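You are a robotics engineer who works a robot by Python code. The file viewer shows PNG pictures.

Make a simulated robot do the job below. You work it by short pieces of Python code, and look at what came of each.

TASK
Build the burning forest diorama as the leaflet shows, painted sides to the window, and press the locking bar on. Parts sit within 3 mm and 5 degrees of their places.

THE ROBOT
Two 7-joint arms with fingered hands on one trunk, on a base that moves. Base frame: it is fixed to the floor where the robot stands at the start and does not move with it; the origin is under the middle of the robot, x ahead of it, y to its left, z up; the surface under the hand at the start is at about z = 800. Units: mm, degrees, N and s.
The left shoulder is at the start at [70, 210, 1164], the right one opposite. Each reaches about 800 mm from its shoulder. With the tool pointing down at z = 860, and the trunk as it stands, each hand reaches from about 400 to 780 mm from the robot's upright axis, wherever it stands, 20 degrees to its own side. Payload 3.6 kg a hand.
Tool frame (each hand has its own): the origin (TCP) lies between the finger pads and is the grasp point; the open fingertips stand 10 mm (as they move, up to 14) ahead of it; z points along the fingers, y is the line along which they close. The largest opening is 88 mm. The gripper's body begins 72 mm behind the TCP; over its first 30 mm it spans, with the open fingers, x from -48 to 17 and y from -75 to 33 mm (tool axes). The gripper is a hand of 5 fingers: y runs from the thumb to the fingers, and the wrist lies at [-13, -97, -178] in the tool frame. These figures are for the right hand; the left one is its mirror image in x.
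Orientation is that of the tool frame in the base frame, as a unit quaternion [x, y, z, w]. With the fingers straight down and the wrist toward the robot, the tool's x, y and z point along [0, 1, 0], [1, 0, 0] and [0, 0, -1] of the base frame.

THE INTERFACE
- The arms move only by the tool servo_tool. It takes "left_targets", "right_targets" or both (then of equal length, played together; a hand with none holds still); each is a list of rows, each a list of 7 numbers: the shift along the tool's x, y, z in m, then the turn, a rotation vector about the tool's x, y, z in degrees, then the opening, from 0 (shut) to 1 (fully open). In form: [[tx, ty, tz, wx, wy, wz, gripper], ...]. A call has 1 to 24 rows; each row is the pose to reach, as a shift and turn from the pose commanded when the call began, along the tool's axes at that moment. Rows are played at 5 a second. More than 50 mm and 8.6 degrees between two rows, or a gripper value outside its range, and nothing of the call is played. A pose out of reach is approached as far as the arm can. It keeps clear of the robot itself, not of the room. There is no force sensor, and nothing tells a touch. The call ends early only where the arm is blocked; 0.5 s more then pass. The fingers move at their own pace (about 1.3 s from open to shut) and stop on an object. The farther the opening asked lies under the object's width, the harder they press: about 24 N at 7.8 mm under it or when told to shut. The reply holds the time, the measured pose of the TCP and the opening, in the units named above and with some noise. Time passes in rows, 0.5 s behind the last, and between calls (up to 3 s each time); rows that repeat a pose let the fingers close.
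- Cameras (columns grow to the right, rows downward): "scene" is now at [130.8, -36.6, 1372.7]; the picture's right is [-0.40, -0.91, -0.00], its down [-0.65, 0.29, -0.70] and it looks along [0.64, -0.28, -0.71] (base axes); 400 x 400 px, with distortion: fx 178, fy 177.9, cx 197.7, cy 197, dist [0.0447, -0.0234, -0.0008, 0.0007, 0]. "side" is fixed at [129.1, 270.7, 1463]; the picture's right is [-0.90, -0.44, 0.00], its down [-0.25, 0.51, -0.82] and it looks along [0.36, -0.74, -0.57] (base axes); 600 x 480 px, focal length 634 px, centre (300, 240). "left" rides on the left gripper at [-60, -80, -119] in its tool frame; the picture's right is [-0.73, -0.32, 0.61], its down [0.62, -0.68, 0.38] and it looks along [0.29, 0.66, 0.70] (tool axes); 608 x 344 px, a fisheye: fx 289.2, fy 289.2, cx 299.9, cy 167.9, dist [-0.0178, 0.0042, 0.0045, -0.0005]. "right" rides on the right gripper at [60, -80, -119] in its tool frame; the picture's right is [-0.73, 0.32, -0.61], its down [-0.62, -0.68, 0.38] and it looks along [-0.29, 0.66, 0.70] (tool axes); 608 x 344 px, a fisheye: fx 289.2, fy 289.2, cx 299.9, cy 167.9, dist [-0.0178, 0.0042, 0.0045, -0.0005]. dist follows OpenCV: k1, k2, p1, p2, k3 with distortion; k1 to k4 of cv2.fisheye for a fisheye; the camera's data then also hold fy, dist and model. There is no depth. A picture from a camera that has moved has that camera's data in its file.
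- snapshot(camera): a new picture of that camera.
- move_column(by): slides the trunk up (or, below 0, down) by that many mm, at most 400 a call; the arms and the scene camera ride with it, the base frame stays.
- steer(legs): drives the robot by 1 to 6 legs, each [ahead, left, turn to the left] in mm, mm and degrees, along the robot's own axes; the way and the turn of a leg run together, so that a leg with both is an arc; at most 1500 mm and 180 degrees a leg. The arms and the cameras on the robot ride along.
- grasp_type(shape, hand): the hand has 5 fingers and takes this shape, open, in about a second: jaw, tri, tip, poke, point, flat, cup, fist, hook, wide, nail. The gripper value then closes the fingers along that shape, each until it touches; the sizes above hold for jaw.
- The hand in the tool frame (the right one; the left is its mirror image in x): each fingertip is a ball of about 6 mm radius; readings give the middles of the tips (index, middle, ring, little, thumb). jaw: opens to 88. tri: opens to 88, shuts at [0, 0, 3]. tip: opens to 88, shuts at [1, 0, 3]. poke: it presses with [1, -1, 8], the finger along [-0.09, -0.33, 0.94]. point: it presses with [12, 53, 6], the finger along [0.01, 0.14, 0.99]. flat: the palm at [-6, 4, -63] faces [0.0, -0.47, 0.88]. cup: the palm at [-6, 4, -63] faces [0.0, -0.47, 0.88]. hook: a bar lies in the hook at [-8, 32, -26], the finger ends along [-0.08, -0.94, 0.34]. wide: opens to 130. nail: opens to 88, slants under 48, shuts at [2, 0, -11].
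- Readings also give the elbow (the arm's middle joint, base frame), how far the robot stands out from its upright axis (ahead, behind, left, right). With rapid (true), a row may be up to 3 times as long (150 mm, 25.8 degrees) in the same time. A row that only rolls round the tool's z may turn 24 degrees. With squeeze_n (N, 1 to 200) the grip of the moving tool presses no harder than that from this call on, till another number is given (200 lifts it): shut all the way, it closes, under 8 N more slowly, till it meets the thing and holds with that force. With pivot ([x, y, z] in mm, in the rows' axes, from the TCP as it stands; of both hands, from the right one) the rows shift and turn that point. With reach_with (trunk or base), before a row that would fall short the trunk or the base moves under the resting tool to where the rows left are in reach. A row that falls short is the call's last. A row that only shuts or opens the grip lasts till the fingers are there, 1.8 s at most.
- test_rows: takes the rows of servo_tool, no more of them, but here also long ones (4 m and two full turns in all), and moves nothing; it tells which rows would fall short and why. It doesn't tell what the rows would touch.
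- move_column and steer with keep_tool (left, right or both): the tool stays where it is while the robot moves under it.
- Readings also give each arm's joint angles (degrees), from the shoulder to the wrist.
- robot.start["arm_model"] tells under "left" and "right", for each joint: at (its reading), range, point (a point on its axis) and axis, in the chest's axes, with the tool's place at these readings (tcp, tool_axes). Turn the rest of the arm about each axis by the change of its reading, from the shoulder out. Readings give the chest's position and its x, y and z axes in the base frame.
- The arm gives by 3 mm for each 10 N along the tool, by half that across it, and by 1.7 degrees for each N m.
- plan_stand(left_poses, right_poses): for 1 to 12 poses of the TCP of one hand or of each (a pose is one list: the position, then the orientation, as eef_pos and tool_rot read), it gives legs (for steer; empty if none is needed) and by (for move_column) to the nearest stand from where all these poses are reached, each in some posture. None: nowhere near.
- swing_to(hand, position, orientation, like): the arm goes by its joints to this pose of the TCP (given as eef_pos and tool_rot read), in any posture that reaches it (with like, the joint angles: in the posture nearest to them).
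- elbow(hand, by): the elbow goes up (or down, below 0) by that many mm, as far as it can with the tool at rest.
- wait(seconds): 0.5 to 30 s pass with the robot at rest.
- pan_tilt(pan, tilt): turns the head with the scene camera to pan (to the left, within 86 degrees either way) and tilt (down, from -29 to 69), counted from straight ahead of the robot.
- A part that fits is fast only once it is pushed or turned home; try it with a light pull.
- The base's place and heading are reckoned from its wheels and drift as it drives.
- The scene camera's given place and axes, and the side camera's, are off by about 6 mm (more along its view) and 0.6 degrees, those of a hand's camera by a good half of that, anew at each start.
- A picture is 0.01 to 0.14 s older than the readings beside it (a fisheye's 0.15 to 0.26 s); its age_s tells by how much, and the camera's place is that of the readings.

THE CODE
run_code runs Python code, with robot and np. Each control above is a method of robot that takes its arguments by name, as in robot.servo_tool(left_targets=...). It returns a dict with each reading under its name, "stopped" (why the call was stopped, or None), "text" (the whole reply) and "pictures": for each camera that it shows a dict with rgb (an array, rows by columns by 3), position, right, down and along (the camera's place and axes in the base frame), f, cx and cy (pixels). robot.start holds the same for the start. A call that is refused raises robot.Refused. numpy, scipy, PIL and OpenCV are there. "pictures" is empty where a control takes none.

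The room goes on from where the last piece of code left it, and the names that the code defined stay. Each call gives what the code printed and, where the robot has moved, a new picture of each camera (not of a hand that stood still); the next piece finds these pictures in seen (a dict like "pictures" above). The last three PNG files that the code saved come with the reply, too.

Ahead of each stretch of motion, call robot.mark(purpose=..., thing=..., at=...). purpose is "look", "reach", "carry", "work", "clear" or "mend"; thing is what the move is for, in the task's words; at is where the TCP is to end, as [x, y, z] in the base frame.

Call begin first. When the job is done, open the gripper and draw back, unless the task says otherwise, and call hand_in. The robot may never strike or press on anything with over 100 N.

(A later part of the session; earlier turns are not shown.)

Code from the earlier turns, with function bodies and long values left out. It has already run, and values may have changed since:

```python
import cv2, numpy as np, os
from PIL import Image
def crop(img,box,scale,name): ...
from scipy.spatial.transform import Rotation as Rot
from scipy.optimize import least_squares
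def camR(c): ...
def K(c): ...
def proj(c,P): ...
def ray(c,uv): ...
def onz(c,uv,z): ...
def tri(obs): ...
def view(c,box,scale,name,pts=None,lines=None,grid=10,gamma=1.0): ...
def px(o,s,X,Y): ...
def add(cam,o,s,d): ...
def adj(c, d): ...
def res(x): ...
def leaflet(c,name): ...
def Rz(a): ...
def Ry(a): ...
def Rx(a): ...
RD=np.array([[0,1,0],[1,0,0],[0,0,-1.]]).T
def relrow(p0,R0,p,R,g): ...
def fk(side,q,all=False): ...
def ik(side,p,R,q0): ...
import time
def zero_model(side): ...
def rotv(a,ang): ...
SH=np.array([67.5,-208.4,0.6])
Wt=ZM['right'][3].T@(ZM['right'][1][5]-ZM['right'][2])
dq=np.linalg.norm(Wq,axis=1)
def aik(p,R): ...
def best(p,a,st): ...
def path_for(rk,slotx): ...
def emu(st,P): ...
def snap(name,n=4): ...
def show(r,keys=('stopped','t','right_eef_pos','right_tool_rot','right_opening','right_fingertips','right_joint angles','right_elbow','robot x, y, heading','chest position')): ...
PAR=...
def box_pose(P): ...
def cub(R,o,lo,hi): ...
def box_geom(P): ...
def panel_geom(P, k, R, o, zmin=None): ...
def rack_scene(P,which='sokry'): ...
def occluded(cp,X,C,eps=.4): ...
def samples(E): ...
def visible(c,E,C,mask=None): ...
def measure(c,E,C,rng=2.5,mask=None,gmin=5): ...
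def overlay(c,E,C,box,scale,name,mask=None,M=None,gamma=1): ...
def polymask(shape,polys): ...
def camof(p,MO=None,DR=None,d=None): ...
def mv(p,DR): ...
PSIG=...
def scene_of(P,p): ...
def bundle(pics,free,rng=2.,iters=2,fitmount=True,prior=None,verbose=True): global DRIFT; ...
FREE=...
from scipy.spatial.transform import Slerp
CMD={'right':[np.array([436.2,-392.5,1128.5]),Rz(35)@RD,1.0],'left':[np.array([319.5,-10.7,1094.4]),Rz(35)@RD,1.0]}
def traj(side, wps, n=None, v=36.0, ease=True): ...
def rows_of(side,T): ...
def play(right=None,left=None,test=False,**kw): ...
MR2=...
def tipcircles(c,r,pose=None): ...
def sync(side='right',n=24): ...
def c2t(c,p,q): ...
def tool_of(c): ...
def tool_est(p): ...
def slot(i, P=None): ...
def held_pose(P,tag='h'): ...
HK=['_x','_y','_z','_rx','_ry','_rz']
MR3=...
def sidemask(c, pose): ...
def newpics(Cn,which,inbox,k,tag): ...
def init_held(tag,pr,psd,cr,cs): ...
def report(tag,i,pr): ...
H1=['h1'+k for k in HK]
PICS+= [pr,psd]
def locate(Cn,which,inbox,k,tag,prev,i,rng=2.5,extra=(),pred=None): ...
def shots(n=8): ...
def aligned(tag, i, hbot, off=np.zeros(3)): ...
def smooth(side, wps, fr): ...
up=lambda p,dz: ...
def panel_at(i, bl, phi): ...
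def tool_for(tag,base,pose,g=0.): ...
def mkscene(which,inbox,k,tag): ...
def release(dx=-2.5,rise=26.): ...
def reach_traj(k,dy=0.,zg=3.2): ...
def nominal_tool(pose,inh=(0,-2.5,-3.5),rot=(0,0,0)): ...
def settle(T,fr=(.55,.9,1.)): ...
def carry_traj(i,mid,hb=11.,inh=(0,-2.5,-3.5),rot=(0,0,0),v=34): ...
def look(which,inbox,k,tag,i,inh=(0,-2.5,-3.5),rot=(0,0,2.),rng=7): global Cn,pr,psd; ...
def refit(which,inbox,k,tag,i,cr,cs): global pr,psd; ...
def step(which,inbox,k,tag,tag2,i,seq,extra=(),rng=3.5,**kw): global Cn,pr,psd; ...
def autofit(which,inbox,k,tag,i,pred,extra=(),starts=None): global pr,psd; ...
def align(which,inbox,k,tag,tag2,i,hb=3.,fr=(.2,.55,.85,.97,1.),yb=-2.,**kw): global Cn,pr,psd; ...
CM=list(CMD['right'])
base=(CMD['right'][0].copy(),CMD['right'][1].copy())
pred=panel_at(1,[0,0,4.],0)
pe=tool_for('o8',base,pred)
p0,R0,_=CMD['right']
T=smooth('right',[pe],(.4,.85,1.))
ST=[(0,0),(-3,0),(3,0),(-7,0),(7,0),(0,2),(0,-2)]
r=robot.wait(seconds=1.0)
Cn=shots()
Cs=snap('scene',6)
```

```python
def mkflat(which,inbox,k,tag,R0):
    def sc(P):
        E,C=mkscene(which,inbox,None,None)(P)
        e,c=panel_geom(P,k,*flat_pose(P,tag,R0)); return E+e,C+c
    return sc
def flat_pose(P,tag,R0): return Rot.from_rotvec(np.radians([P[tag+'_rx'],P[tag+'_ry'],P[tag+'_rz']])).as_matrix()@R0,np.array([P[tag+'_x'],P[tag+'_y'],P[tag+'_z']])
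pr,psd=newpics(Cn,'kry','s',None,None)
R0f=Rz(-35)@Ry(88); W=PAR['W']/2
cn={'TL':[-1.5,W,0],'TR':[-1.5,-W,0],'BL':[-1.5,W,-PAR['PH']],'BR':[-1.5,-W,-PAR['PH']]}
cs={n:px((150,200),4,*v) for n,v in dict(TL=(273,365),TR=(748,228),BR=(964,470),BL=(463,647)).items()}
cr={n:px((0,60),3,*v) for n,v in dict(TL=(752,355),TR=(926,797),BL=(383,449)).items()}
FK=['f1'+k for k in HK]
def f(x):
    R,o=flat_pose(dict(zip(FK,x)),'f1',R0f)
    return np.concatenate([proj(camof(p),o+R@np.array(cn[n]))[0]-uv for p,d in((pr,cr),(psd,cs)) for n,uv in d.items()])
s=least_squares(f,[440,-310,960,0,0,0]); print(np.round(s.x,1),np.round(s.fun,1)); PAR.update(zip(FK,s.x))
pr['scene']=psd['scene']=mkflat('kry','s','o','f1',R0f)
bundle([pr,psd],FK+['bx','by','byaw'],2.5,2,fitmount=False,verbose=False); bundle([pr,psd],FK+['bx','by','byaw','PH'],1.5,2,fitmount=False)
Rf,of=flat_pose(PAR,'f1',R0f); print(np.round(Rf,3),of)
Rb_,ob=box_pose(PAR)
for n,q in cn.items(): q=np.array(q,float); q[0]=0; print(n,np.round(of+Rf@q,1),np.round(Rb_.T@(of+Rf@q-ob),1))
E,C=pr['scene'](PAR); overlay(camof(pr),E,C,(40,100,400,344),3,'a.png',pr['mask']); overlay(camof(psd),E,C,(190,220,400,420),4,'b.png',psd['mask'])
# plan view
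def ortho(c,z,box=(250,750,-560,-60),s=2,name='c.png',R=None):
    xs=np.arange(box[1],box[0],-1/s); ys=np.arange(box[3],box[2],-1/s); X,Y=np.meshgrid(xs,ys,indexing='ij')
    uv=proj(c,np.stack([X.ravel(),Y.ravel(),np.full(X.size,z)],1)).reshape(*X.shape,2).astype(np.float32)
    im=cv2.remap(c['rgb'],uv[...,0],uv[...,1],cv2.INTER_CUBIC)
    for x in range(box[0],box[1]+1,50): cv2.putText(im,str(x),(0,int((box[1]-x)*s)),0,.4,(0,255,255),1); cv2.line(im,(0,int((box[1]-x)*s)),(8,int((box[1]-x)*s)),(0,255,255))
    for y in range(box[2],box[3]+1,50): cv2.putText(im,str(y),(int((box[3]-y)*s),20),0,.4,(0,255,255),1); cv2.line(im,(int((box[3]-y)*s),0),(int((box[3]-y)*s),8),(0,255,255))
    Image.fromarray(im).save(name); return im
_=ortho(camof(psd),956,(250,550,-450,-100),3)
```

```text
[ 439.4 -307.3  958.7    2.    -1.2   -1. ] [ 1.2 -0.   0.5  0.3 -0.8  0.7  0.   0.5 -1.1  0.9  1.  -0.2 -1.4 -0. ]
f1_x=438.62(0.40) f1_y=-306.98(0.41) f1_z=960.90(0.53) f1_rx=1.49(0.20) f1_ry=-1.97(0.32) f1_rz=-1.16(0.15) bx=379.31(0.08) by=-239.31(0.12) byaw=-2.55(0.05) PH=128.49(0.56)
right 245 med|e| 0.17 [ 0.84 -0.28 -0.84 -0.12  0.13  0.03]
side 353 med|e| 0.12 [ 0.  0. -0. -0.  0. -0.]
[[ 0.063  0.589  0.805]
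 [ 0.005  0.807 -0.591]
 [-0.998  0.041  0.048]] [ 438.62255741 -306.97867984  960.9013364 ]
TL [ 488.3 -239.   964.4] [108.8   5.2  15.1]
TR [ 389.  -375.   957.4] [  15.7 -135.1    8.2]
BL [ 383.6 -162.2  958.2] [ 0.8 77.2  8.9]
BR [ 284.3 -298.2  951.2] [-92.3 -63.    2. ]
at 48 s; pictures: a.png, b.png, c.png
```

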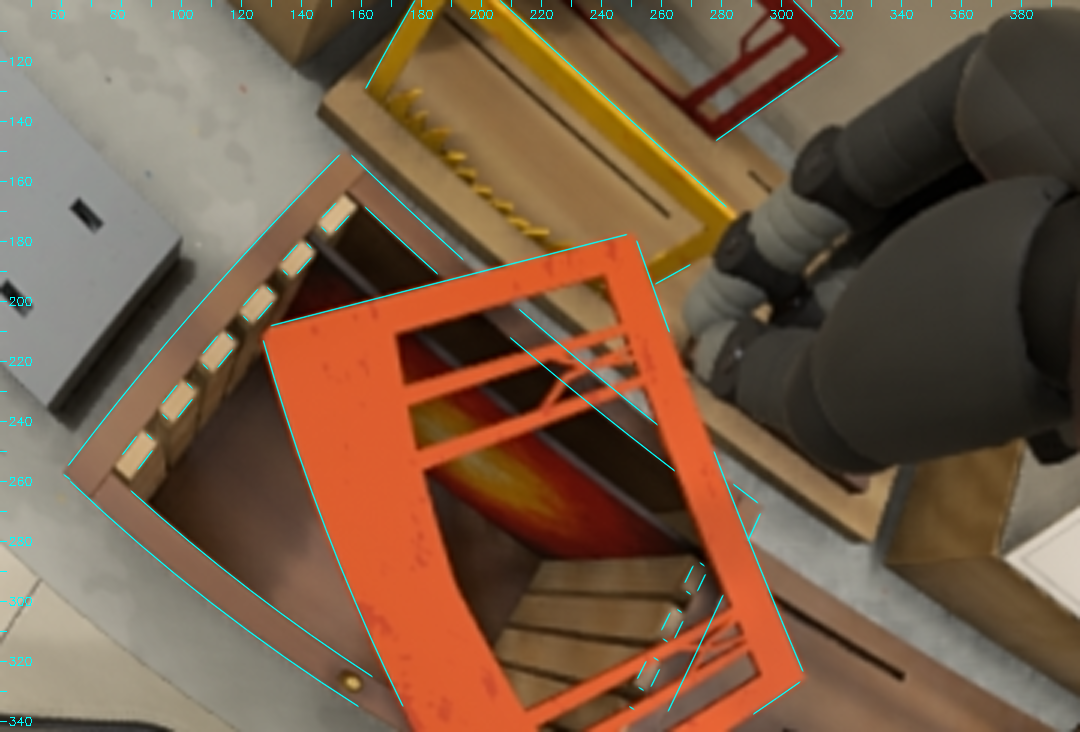

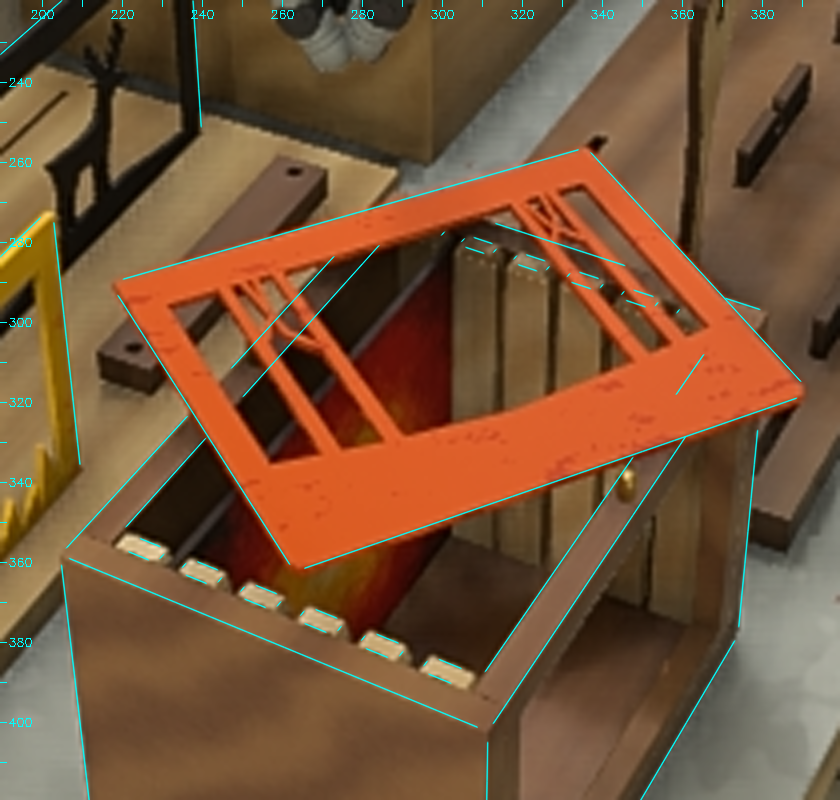

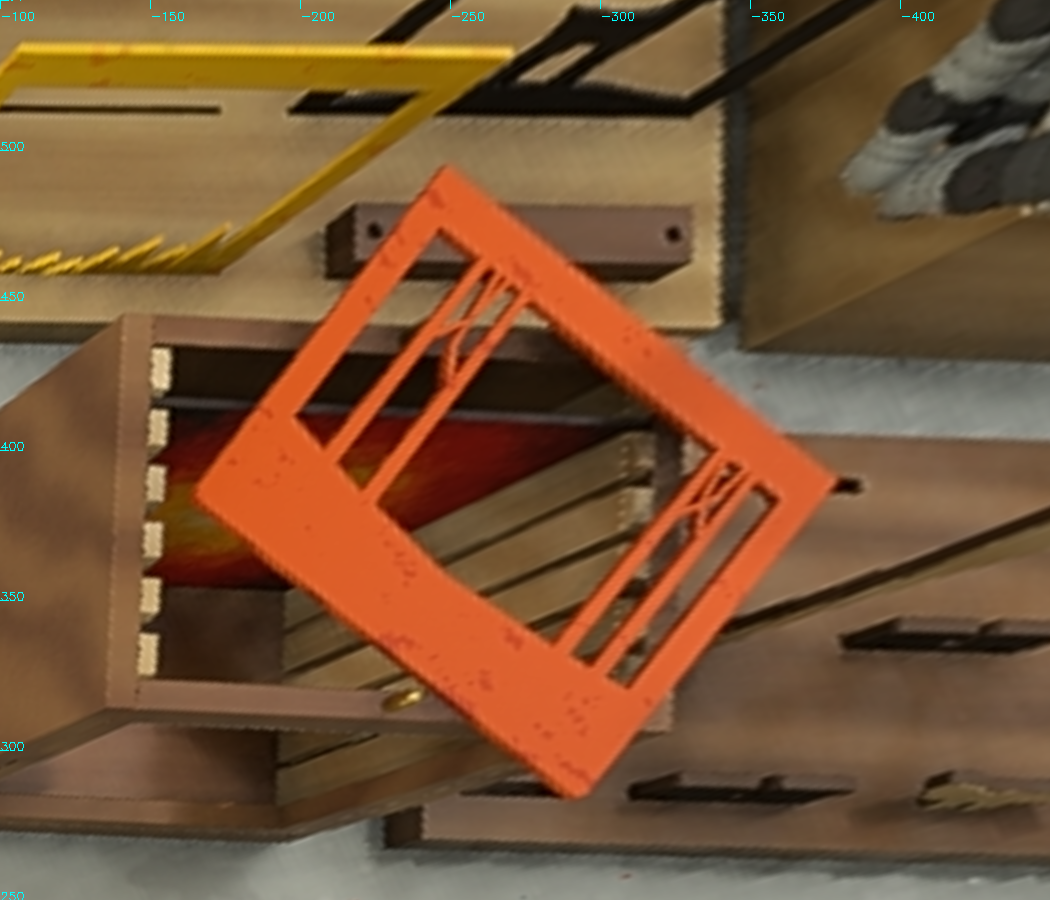

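```python
PAR['PH']=129.
bundle([pr,psd],FK,1.5,1,fitmount=False); Rf,of=flat_pose(PAR,'f1',R0f); PF=(pr,psd)
def onpanel(c,R,o,name,s=5,marks=()):
    ys=np.arange(95,-95,-1/s); zs=np.arange(10,-140,-1/s); Z,Y=np.meshgrid(zs,ys,indexing='ij')
    X=o+np.stack([np.full(Z.size,-1.5),Y.ravel(),Z.ravel()],1)@R.T
    uv=proj(c,X).reshape(*Z.shape,2).astype(np.float32); im=cv2.remap(c['rgb'],uv[...,0],uv[...,1],cv2.INTER_CUBIC)
    for y in range(-80,81,20): cv2.putText(im,str(y),(int((95-y)*s)-8,12),0,.4,(0,255,255),1); cv2.line(im,(int((95-y)*s),14),(int((95-y)*s),750),(0,160,160),1)
    for z in range(-120,1,20): cv2.putText(im,str(z),(0,int((10-z)*s)),0,.4,(0,255,255),1); cv2.line(im,(30,int((10-z)*s)),(950,int((10-z)*s)),(0,160,160),1)
    for L in marks:
        q=(np.array(L)-o)@R; pts=np.stack([(95-q[:,1])*s,(10-q[:,2])*s],1).astype(np.int32); cv2.polylines(im,[pts],True,(0,255,0),1)
    Image.fromarray(im).save(name)
Rb_,ob=box_pose(PAR); A,B,t=PAR['A'],PAR['B'],PAR['t']; tt_=np.linspace(0,6.3,12)
mk=[[ob+Rb_@np.array([a*(B-d),b*(A-d),0]) for a,b in((1,1),(1,-1),(-1,-1),(-1,1))] for d in(0,t)]+[[ob+Rb_@np.array([a*(B-t/2)+2.5*np.cos(u),2.5*np.sin(u),10]) for u in tt_] for a in(1,-1)]
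onpanel(camof(pr),Rf,of,'a.png',marks=mk); onpanel(camof(psd),Rf,of,'b.png',marks=mk)
ST0=np.array([-138.8,-279.3,0]); Mi=np.diag([1,-1,1.]); Mx=np.diag([-1,1,1.])
def margin(side,p,R,dz=0):
    pc=Rz(-35)@(np.array(p,float)-ST0)-np.array([0,0,1164.7+dz]); Rc=Rz(-35)@R
    if side=='left': pc=Mi@pc; Rc=Mi@Rc@Mx
    Q,mg,E=aik(pc,Rc)
    if len(mg)==1: return mg[0],None,None
    ok=(E[:,1]<-170); mg=np.where(ok,mg,-99); d=np.linalg.norm(pc+Rc@Wt-SH); mg=np.minimum(mg,(dq.max()-d)*.7)
    i=np.argmax(mg); return mg[i],Q[i],E[i]
def left_on(R,o,s=18.,z=-108.):
    Rt=np.stack([R[:,1],R[:,2],R[:,0]],1); return o+R@np.array([0,s,z])-Rt[:,2]*2.,Rt
def right_on(R,o,dep=5.): return o-R[:,2]*dep,R@RD
print('pick',margin('left',*left_on(Rf,of)))
out=[]
for yaw in(-50,-36,-20,0):
  for tilt in(0,15,30):
    for x,y in((400,-240),(430,-200),(460,-240),(430,-120),(480,-150)):
      for z in(1100,1140,1175):
        R=Rz(yaw)@Ry(tilt); o=np.array([x,y,z]); a=margin('left',*left_on(R,o))[0]; b=min(margin('right',*right_on(R,o))[0],margin('right',*right_on(R,o,-30))[0])
        out.append((round(min(a,b)),yaw,tilt,x,y,z,round(a),round(b)))
out.sort(reverse=True)
for z in(1100,1140,1175):
    for o in [o for o in out if o[5]==z][:9]: print(o)
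```

```text
f1_x=438.90(0.21) f1_y=-307.27(0.21) f1_z=960.54(0.28) f1_rx=1.68(0.17) f1_ry=-1.77(0.17) f1_rz=-1.14(0.14)
right 245 med|e| 0.18 [ 0.84 -0.26 -0.87 -0.12  0.13  0.03]
side 353 med|e| 0.12 [ 0.  0. -0. -0.  0. -0.]
pick (np.float64(-99.0), array([ 125.06163236,  -23.8495112 , -135.7845815 ,   80.78639739,
        153.16903357,   -9.74854484,  -10.35104593]), array([302.5745071 , -65.34301017, 139.48467795]))
(10, 0, 15, 400, -240, 1100, 22, 10)
(10, 0, 0, 430, -120, 1100, 24, 10)
(8, 0, 15, 480, -150, 1100, 23, 8)
(8, 0, 15, 430, -120, 1100, 34, 8)
(8, 0, 15, 430, -200, 1100, 24, 8)
(6, 0, 30, 400, -240, 1100, 23, 6)
(6, -20, 30, 460, -240, 1100, 28, 6)
(6, -20, 30, 400, -240, 1100, 35, 6)
(5, -20, 15, 400, -240, 1100, 30, 5)
(8, 0, 0, 430, -120, 1140, 27, 8)
(7, 0, 15, 400, -240, 1140, 20, 7)
(6, 0, 15, 430, -120, 1140, 35, 6)
(5, 0, 15, 480, -150, 1140, 25, 5)
(4, 0, 15, 430, -200, 1140, 24, 4)
(4, -20, 30, 460, -240, 1140, 29, 4)
(3, 0, 30, 400, -240, 1140, 17, 3)
(3, -20, 15, 460, -240, 1140, 22, 3)
(3, -20, 15, 400, -240, 1140, 30, 3)
(7, 0, 0, 430, -120, 1175, 28, 7)
(4, 0, 15, 430, -120, 1175, 34, 4)
(3, 0, 15, 480, -150, 1175, 25, 3)
(2, 0, 15, 430, -200, 1175, 24, 2)
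(2, -20, 30, 460, -240, 1175, 29, 2)
(2, -36, 30, 460, -240, 1175, 31, 2)
(1, -20, 0, 430, -120, 1175, 31, 1)
(1, -50, 30, 460, -240, 1175, 27, 1)
(0, -20, 15, 460, -240, 1175, 23, 0)
at 48 s; pictures: a.png, b.png
```

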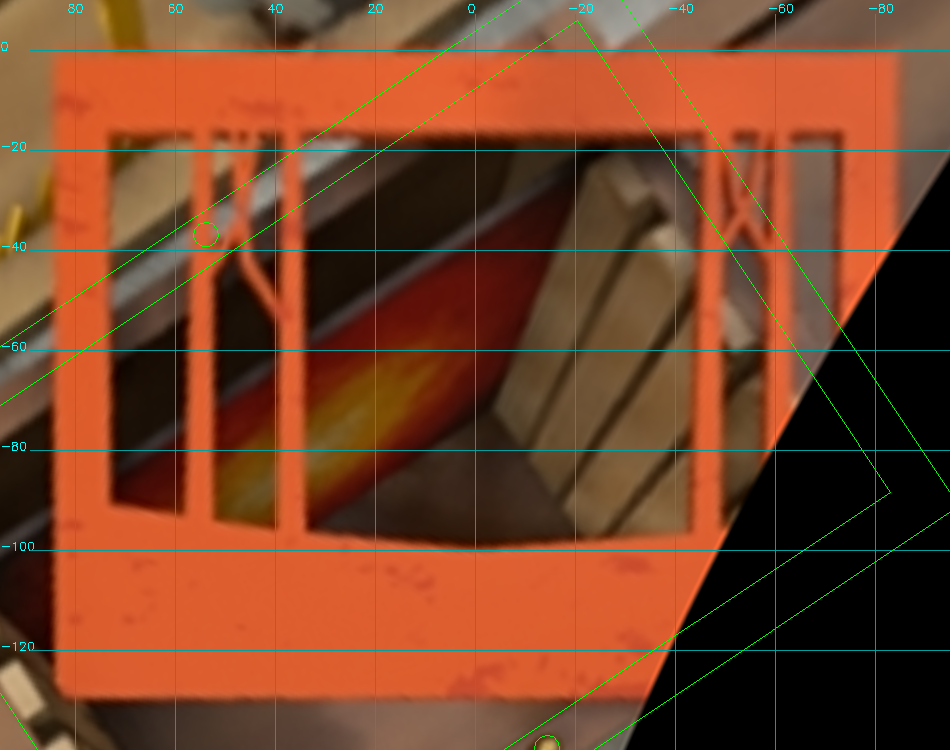

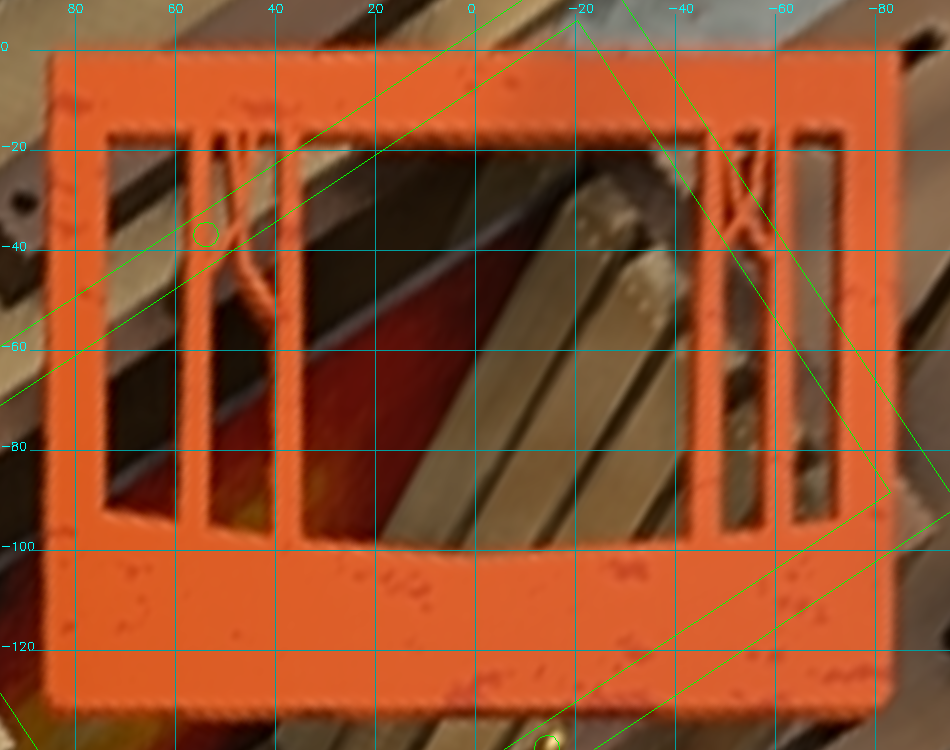

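```python
def pitched(R,o,p,s=33.,D=8.5):
    n=-R[:,0]; u=R[:,2]; sx=R[:,1]; c,sn=np.cos(np.radians(p)),np.sin(np.radians(p))
    z=-u*c-n*sn; y=u*sn-n*c; Rt=np.stack([sx,y,z],1)
    return o+sx*s-u*D-z*3.,Rt
for p in(15,20,25,30,35):
    print(p,[(dz,round(margin('right',*pitched(Rf,of,p),dz)[0])) for dz in(0,40,80,120,160,200,240)])
pg,Rg=pitched(Rf,of,25); print(pg,margin('right',pg,Rg,120))
hov=nominal_tool(panel_at(1,[0,-1.5,10],-2.8),(-33,0,-5.5)); low=nominal_tool(panel_at(1,[0,0,-124],0),(-33,0,-5.5))
for nm,P_ in(('hover',hov),('low',low)): print(nm,P_[0].round(),[(dz,round(margin('right',*P_,dz)[0])) for dz in(0,40,80,120,160,200,240)])
def pivoted(th,lift=0.):
    b=of-Rf[:,2]*PAR['PH']; R=Rot.from_rotvec(-Rf[:,1]*np.radians(th)).as_matrix()@Rf
    return R,b+R[:,2]*PAR['PH']+[0,0,lift]
for th in(25,45,65,87):
    R,o=pivoted(th); P_=pitched(R,o,0); print(th,P_[0].round(),[(dz,round(margin('right',*P_,dz)[0])) for dz in(0,40,80,120,160,200,240)])
sc=camof(dict(c=Cs,cam='scene',moved=1,d=np.zeros(6)))
print('stag leg foot',onz(camof(PF[1]),[px((150,200),4,848,345)],823))
```

```text
15 [(0, 7), (40, 5), (80, 8), (120, 10), (160, 11), (200, 10), (240, 0)]
20 [(0, 12), (40, 8), (80, 12), (120, 14), (160, 16), (200, 16), (240, 11)]
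25 [(0, 14), (40, 11), (80, 14), (120, 17), (160, 19), (200, 21), (240, 21)]
30 [(0, 16), (40, 12), (80, 15), (120, 19), (160, 22), (200, 24), (240, 26)]
35 [(0, 18), (40, 14), (80, 16), (120, 20), (160, 23), (200, 27), (240, 29)]
[ 453.60654473 -277.24073663  962.93754542] (np.float64(16.617928742335494), array([  92.97969531,   57.94561138, -127.19218123,   70.23109027,
        -46.50137077,   64.38207126, -115.88151966]), array([ 251.13509779, -455.82782405,   -7.87954874]))
hover [ 400. -203. 1085.] [(0, 7), (40, 7), (80, 8), (120, 9), (160, 7), (200, 8), (240, 8)]
low [ 400. -207.  949.] [(0, 11), (40, 8), (80, 8), (120, 10), (160, 11), (200, 13), (240, 15)]
25 [ 441. -271. 1013.] [(0, 12), (40, 16), (80, 12), (120, 15), (160, 18), (200, 20), (240, 22)]
45 [ 420. -257. 1047.] [(0, 15), (40, 18), (80, 21), (120, 18), (160, 18), (200, 22), (240, 25)]
65 [ 390. -236. 1070.] [(0, 9), (40, 12), (80, 13), (120, 15), (160, 13), (200, 12), (240, 14)]
87 [ 352. -209. 1080.] [(0, 1), (40, 2), (80, 2), (120, 2), (160, 3), (200, 3), (240, 3)]
stag leg foot [[ 390.33190438 -493.94159501  823.        ]]
at 48 s; pictures: none, as the robot has not moved
```

```python
uf=Rf[:,2]; R0=CMD['right'][1]
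Rm=Slerp([0,1],Rot.from_matrix([R0,Rg]))(.8).as_matrix()
pre=pg+uf*24
TA=traj('right',[(np.array([470,-290,1040.]),Rm,.2),(pre+uf*4+[0,0,22],Rg,.2),(pre,Rg,.2)],v=36); TA=settle(TA,(.75,1.))
print(len(TA),np.round([t[0] for t in TA]))
print(play(TA,test=True))
W_=[(np.array([470,-290,1040.]),Rm,.2),(pre,Rg,.2),(pg,Rg,.2)]+[(*pitched(*pivoted(th,l),0),.2) for th,l in((25,0),(45,6))]+[(*hov,.2),(*low,.2)]
print(play(W_,test=True))
```

```text
17 [[ 401. -239. 1081.]
 [ 406. -243. 1081.]
 [ 414. -249. 1080.]
 [ 423. -256. 1079.]
 [ 432. -263. 1076.]
 [ 440. -269. 1072.]
 [ 448. -274. 1068.]
 [ 454. -279. 1063.]
 [ 460. -283. 1057.]
 [ 465. -287. 1050.]
 [ 469. -290. 1042.]
 [ 473. -292. 1028.]
 [ 476. -293. 1004.]
 [ 476. -294.  984.]
 [ 474. -292.  970.]
 [ 473. -292.  966.]
 [ 473. -291.  964.]]
every row is in reach
right 
every row is in reach
right
at 48 s; pictures: scene, side
```

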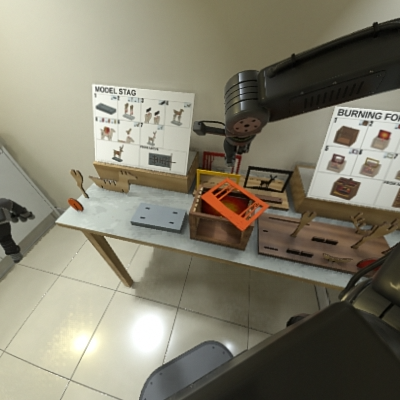

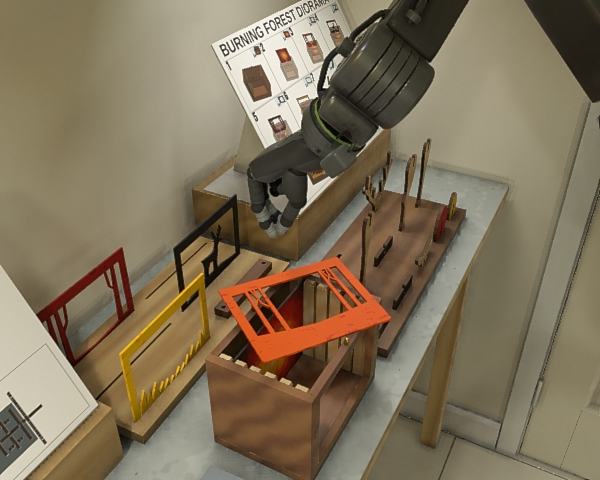

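```python
robot.mark(purpose='mend',thing='orange tree panel',at=[float(a) for a in pg])
r=play(TA); Cn=shots()
pr,psd=newpics(Cn,'kry','s',None,None); pr['mask']=MR2|MR3; pr['scene']=psd['scene']=mkflat('kry','s','o','f1',R0f)
sv={k:PAR[k] for k in FK}
bundle([pr],[],4,2,fitmount=False,verbose=False); bundle([pr,psd],FK,2,2,fitmount=False)
Rf2,of2=flat_pose(PAR,'f1',R0f); te,Re=tool_est(pr); print('tool-cmd',te-CMD['right'][0],'frame moved',of2-of)
print('tool in panel',Rf2.T@(te-of2),'planned',Rf.T@(pre-of))
E,C=pr['scene'](PAR); overlay(camof(pr),E,C,(0,0,608,344),2,'a.png',pr['mask']); 
view(camof(psd),(200,200,360,340),6,'b.png',lines=tipcircles(camof(psd),r,(te,Re)))
```

```text
right t 52.8 cmd [ 472.9 -291.4  964. ] meas-cmd [-0.7  2.2 -0.3] [-0.07  0.18 -0.11] open 18.5 stopped None
   q [-58.5, 124.2, 30.5, 72.9, 144.4, -73.5, 63.2] chest z 1162.6 tips [[7.0, 14.2, 2.9], [-6.8, 15.6, 3.0], [-0.2, -15.8, 2.0]]
f1_x=438.87(0.19) f1_y=-306.98(0.19) f1_z=960.91(0.23) f1_rx=1.85(0.13) f1_ry=-2.06(0.17) f1_rz=-1.01(0.13)
right 226 med|e| 0.18 [-1.11  1.47 -0.91 -0.2  -0.18 -0.02]
side 334 med|e| 0.13 [-0. -0.  0.  0. -0. -0.]
tool-cmd [-2.93048253  1.91578387  2.71024581] frame moved [-0.03294805  0.28893153  0.36909659]
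tool in panel [-3.55265428 32.69251151 15.09937859] planned [-1.26785479 33.         18.21892336]
at 53 s; pictures: scene, right, side, a.png, b.png
```

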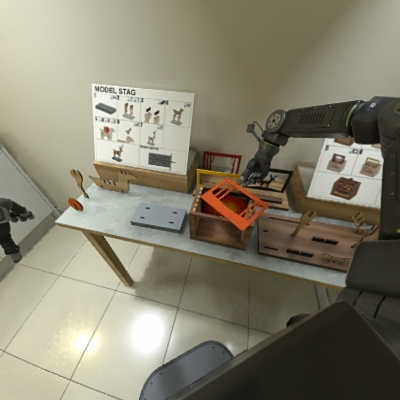

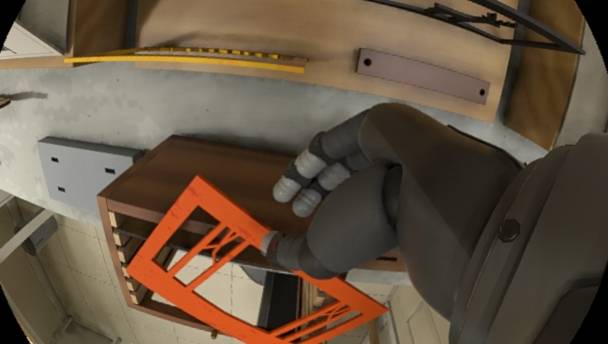

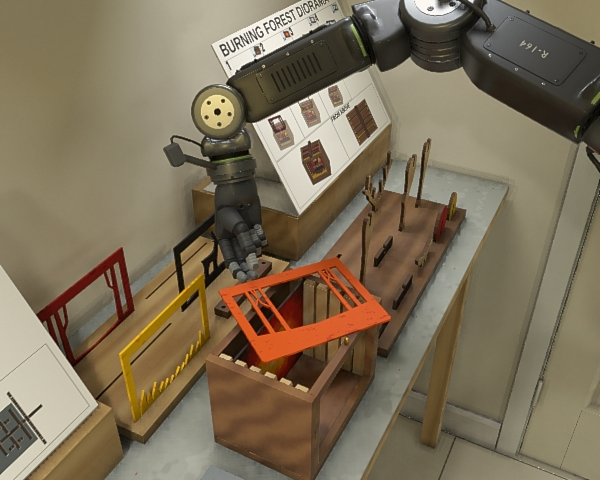

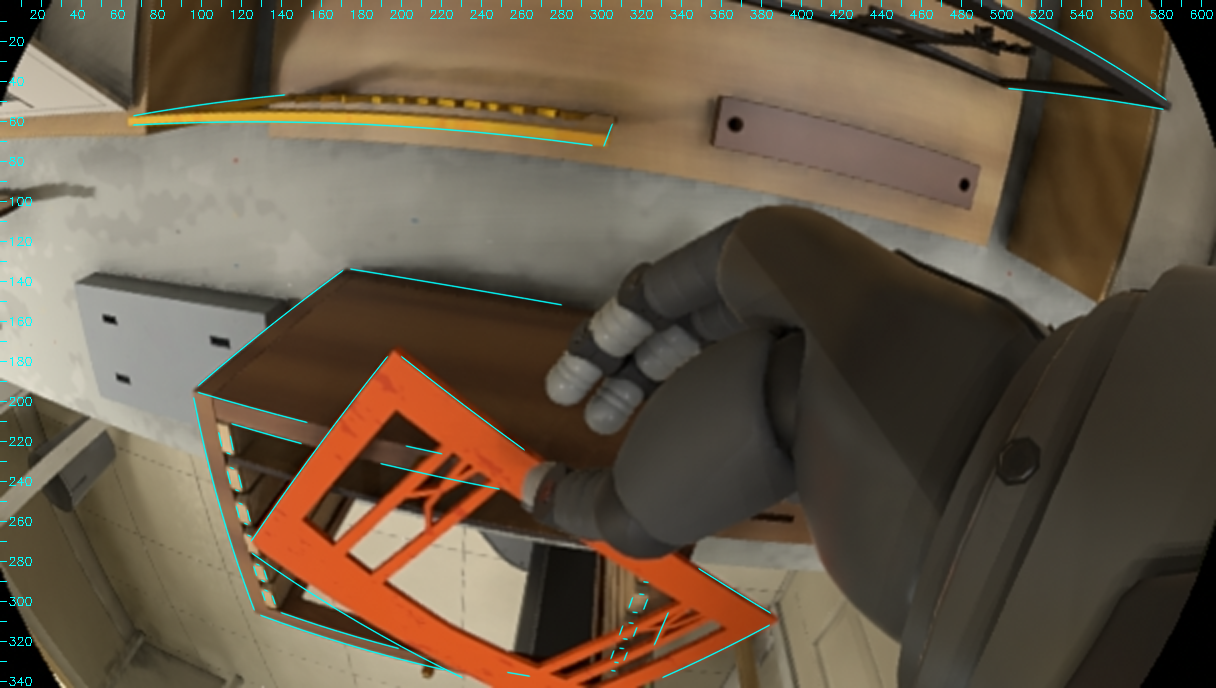

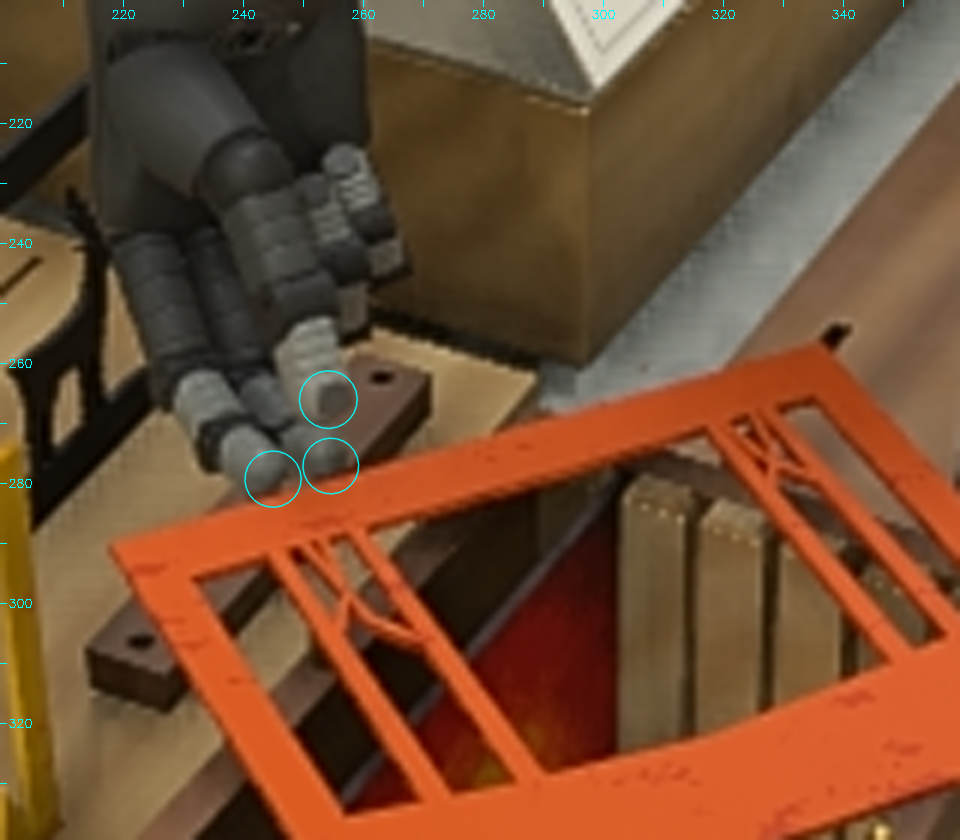

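```python
PG=(pr,psd); t0=time.time()
PICS=PICS[:11]+list(PF)+list(PG)
PSIG['right']=[.8,.8,.8,.12,.12,.12]
FREE2=[k for k in FREE]+['PH']+H1+FK
Ms=bundle(PICS,FREE2,1.5,2,prior={'th':(3,.3)}); print(time.time()-t0)
Rf,of=flat_pose(PAR,'f1',R0f); te,Re=tool_est(PG[0]); print('tool-cmd',te-CMD['right'][0]); print('tool in panel',Rf.T@(te-of))
view(camof(psd),(215,240,285,300),12,'b.png',lines=tipcircles(camof(psd),r,(te,Re)))
view(camof(pr),(240,160,340,270),9,'a.png',lines=tipcircles(camof(pr),r,(te,Re)))
```

```text
bx=378.98(0.67) by=-239.68(0.98) bz=947.55(0.96) byaw=-2.49(0.10) A=95.37(0.24) B=66.72(0.17) t=9.96(0.06) H=143.33(0.47) rd=5.79(0.08) pitch=18.95(0.06) mw=7.30(0.08) W=168.77(0.44) th=3.09(0.13) ptop=937.76(1.00) sx=614.19(0.82) sy=-204.59(1.00) syaw=-0.58(0.12) ox=678.10(0.95) oy=-402.92(1.08) oyaw=-0.46(0.15) kx=612.22(0.82) ky=-403.78(1.04) kyaw=-0.45(0.12) rx=682.00(0.93) ry=-205.03(1.02) ryaw=-0.53(0.14) yx=546.41(0.73) yy=-203.74(0.98) yyaw=-0.57(0.10) PH=128.56(0.40) h1_x=416.12(0.70) h1_y=-242.59(0.98) h1_z=1096.47(1.01) h1_rx=0.91(0.16) h1_ry=1.48(0.13) h1_rz=2.32(0.13) f1_x=438.35(0.68) f1_y=-307.37(0.97) f1_z=959.37(0.96) f1_rx=1.69(0.11) f1_ry=-2.12(0.13) f1_rz=-1.01(0.13)
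{'side': [-2.8, 6.62, 6.83, -0.0, -0.1, -0.12], 'scene': [-2.25, 5.8, 10.08, 0.05, 0.24, -0.64], 'left': [-1.0, 3.27, 0.97, 0.08, 0.18, -0.09], 'right': [4.01, 0.47, 0.94, -0.38, 0.09, -0.29]} [ -3.09 -11.74  -0.73]
side 377 med|e| 0.12 [-0. -0.  0.  0.  0.  0.]
right 336 med|e| 0.18 [ 0.44 -0.12 -0.26  0.1  -0.03 -0.04]
left 221 med|e| 0.14 [ 0.18 -0.03  0.02  0.03  0.06  0.01]
scene 402 med|e| 0.11 [-0.14  0.14 -0.03 -0.01 -0.01  0.01]
right 341 med|e| 0.18 [-0.21  0.24  0.07  0.03 -0.03 -0.08]
left 182 med|e| 0.16 [-0.27  0.33  0.02 -0.01 -0.03 -0.03]
scene 373 med|e| 0.12 [ 0.09 -0.01  0.13  0.01  0.03 -0.05]
side 344 med|e| 0.10 [-0. -0.  0.  0. -0.  0.]
right 106 med|e| 0.13 [-0.43 -0.08  0.34 -0.15 -0.03  0.03]
right 212 med|e| 0.15 [0.4  0.16 0.86 0.14 0.08 0.01]
side 372 med|e| 0.11 [-0. -0.  0.  0. -0.  0.]
right 244 med|e| 0.17 [ 0.7  -0.38 -0.73 -0.09  0.13  0.02]
side 352 med|e| 0.14 [ 0.  0. -0. -0.  0. -0.]
right 226 med|e| 0.16 [-0.25  0.26 -0.22 -0.11 -0.11 -0.01]
side 334 med|e| 0.14 [ 0.  0. -0. -0.  0. -0.]
93.02829027175903
tool-cmd [-1.80021445  1.07195409  1.41976827]
tool in panel [-3.71085824 33.28649615 16.72164695]
at 53 s; pictures: b.png, a.png
```

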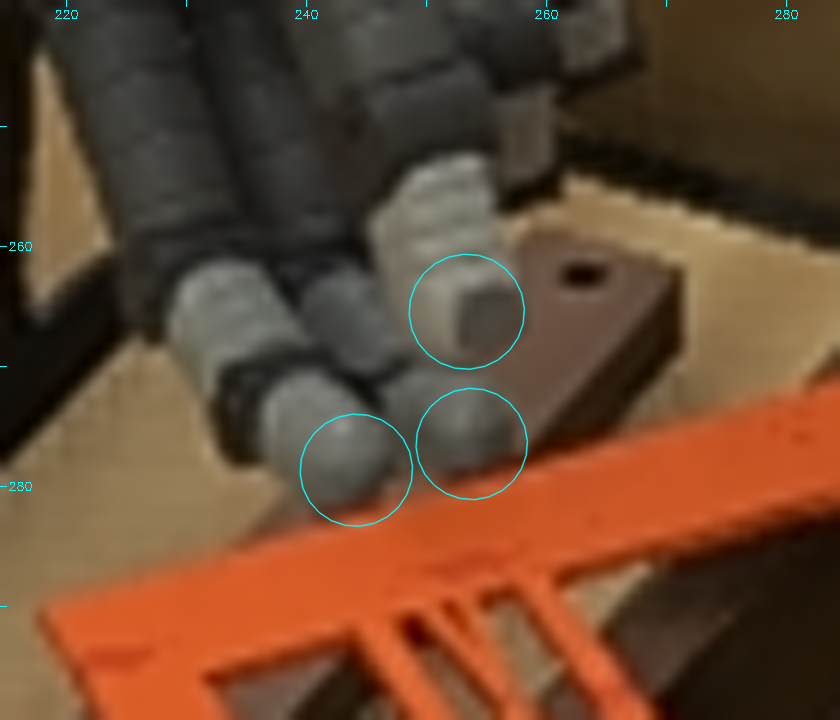

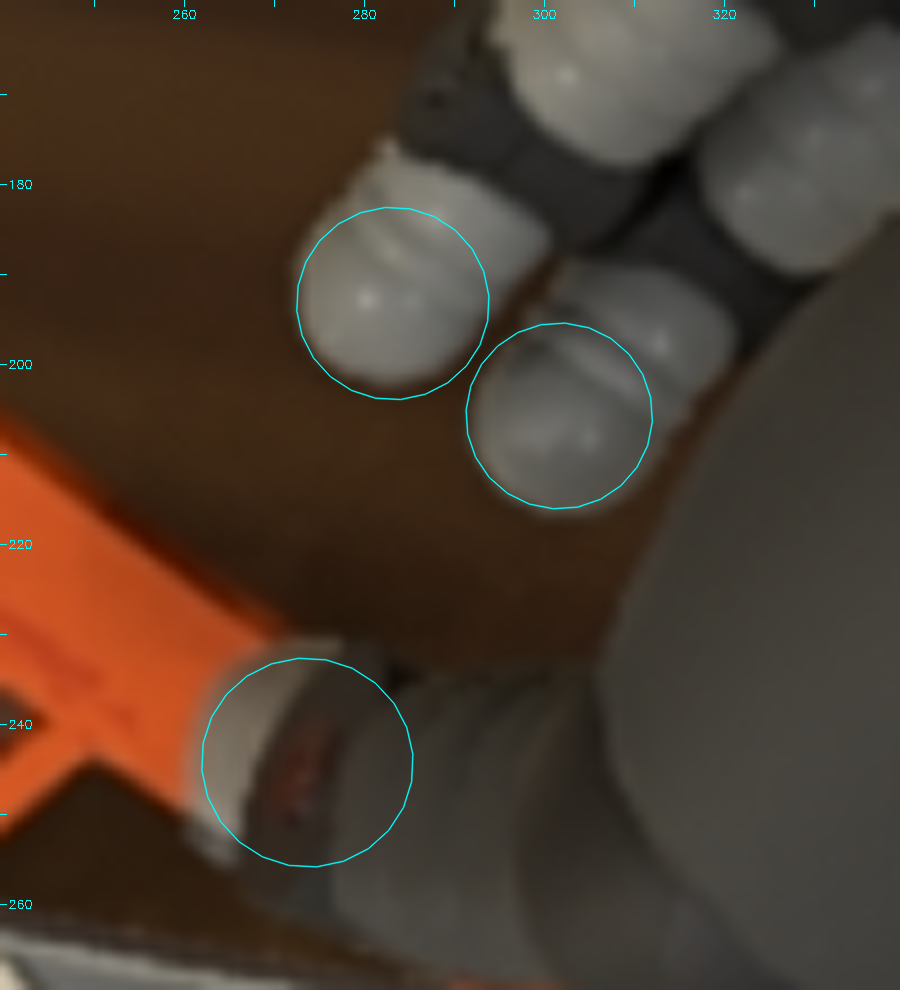

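```python
off=(te-CMD['right'][0])*.9
pg,Rg2=pitched(Rf,of,25,33,9.); pgc=pg-off
Rg=CMD['right'][1]
GL=0.007
T=smooth('right',[(pgc,Rg,.16)],(.25,.6,.88,1.))
T+=[(pgc,Rg,.16),(pgc,Rg,GL),(pgc,Rg,GL)]
r=play(T,squeeze_n=7); Cn=shots()
pr,psd=newpics(Cn,'kry','s',None,None); PAR.update({'f2'+k:PAR['f1'+k] for k in HK}); FK2=['f2'+k for k in HK]
pr['scene']=psd['scene']=mkflat('kry','s','o','f2',R0f)
bundle([pr,psd],FK2,4,2,fitmount=False,verbose=False); bundle([pr,psd],FK2,1.5,2,fitmount=False)
Rf2,of2=flat_pose(PAR,'f2',R0f); te,Re=tool_est(pr); print('tool-cmd',te-CMD['right'][0],'frame moved',of2-of,np.degrees(Rot.from_matrix(Rf.T@Rf2).as_rotvec()))
print('tips in panel',[np.round(Rf2.T@(te+Re@np.array(r['right_fingertips'][i])-of2),1) for i in(0,1,4)])
E,C=pr['scene'](PAR); overlay(camof(pr),E,C,(40,100,440,344),3,'a.png',pr['mask']); 
view(camof(psd),(215,240,305,320),10,'b.png'); view(camof(pr),(240,160,340,270),9,'c.png')
```

```text
right t 55.8 cmd [ 454.2 -278.   960.6] meas-cmd [-0.6  0.9 -1.9] [-0.07  0.18 -0.11] open 2.8 stopped None
   q [-56.7, 123.6, 29.7, 78.8, 143.2, -70.2, 66.8] chest z 1162.6 tips [[7.6, 5.5, 3.4], [-8.3, 5.4, 3.1], [0.1, -6.4, 2.2]]
f2_x=438.08(0.14) f2_y=-307.58(0.18) f2_z=964.37(0.27) f2_rx=-3.84(0.11) f2_ry=-2.82(0.18) f2_rz=-1.49(0.11)
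right 224 med|e| 0.14 [-0.19  1.17 -0.85 -0.11 -0.17  0.03]
side 335 med|e| 0.14 [-0.  0. -0. -0. -0. -0.]
tool-cmd [-1.8394852   0.98341025  0.65142682] frame moved [-0.27456792 -0.21022276  5.00141184] [ 0.21972186 -3.79597504 -4.10951596]
tips in panel [array([ 7.4, 41.1, -8.2]), array([ 8.2, 25.3, -8. ]), array([ -3.7,  32.9, -11.3])]
at 56 s; pictures: scene, right, side, a.png, b.png, c.png
```

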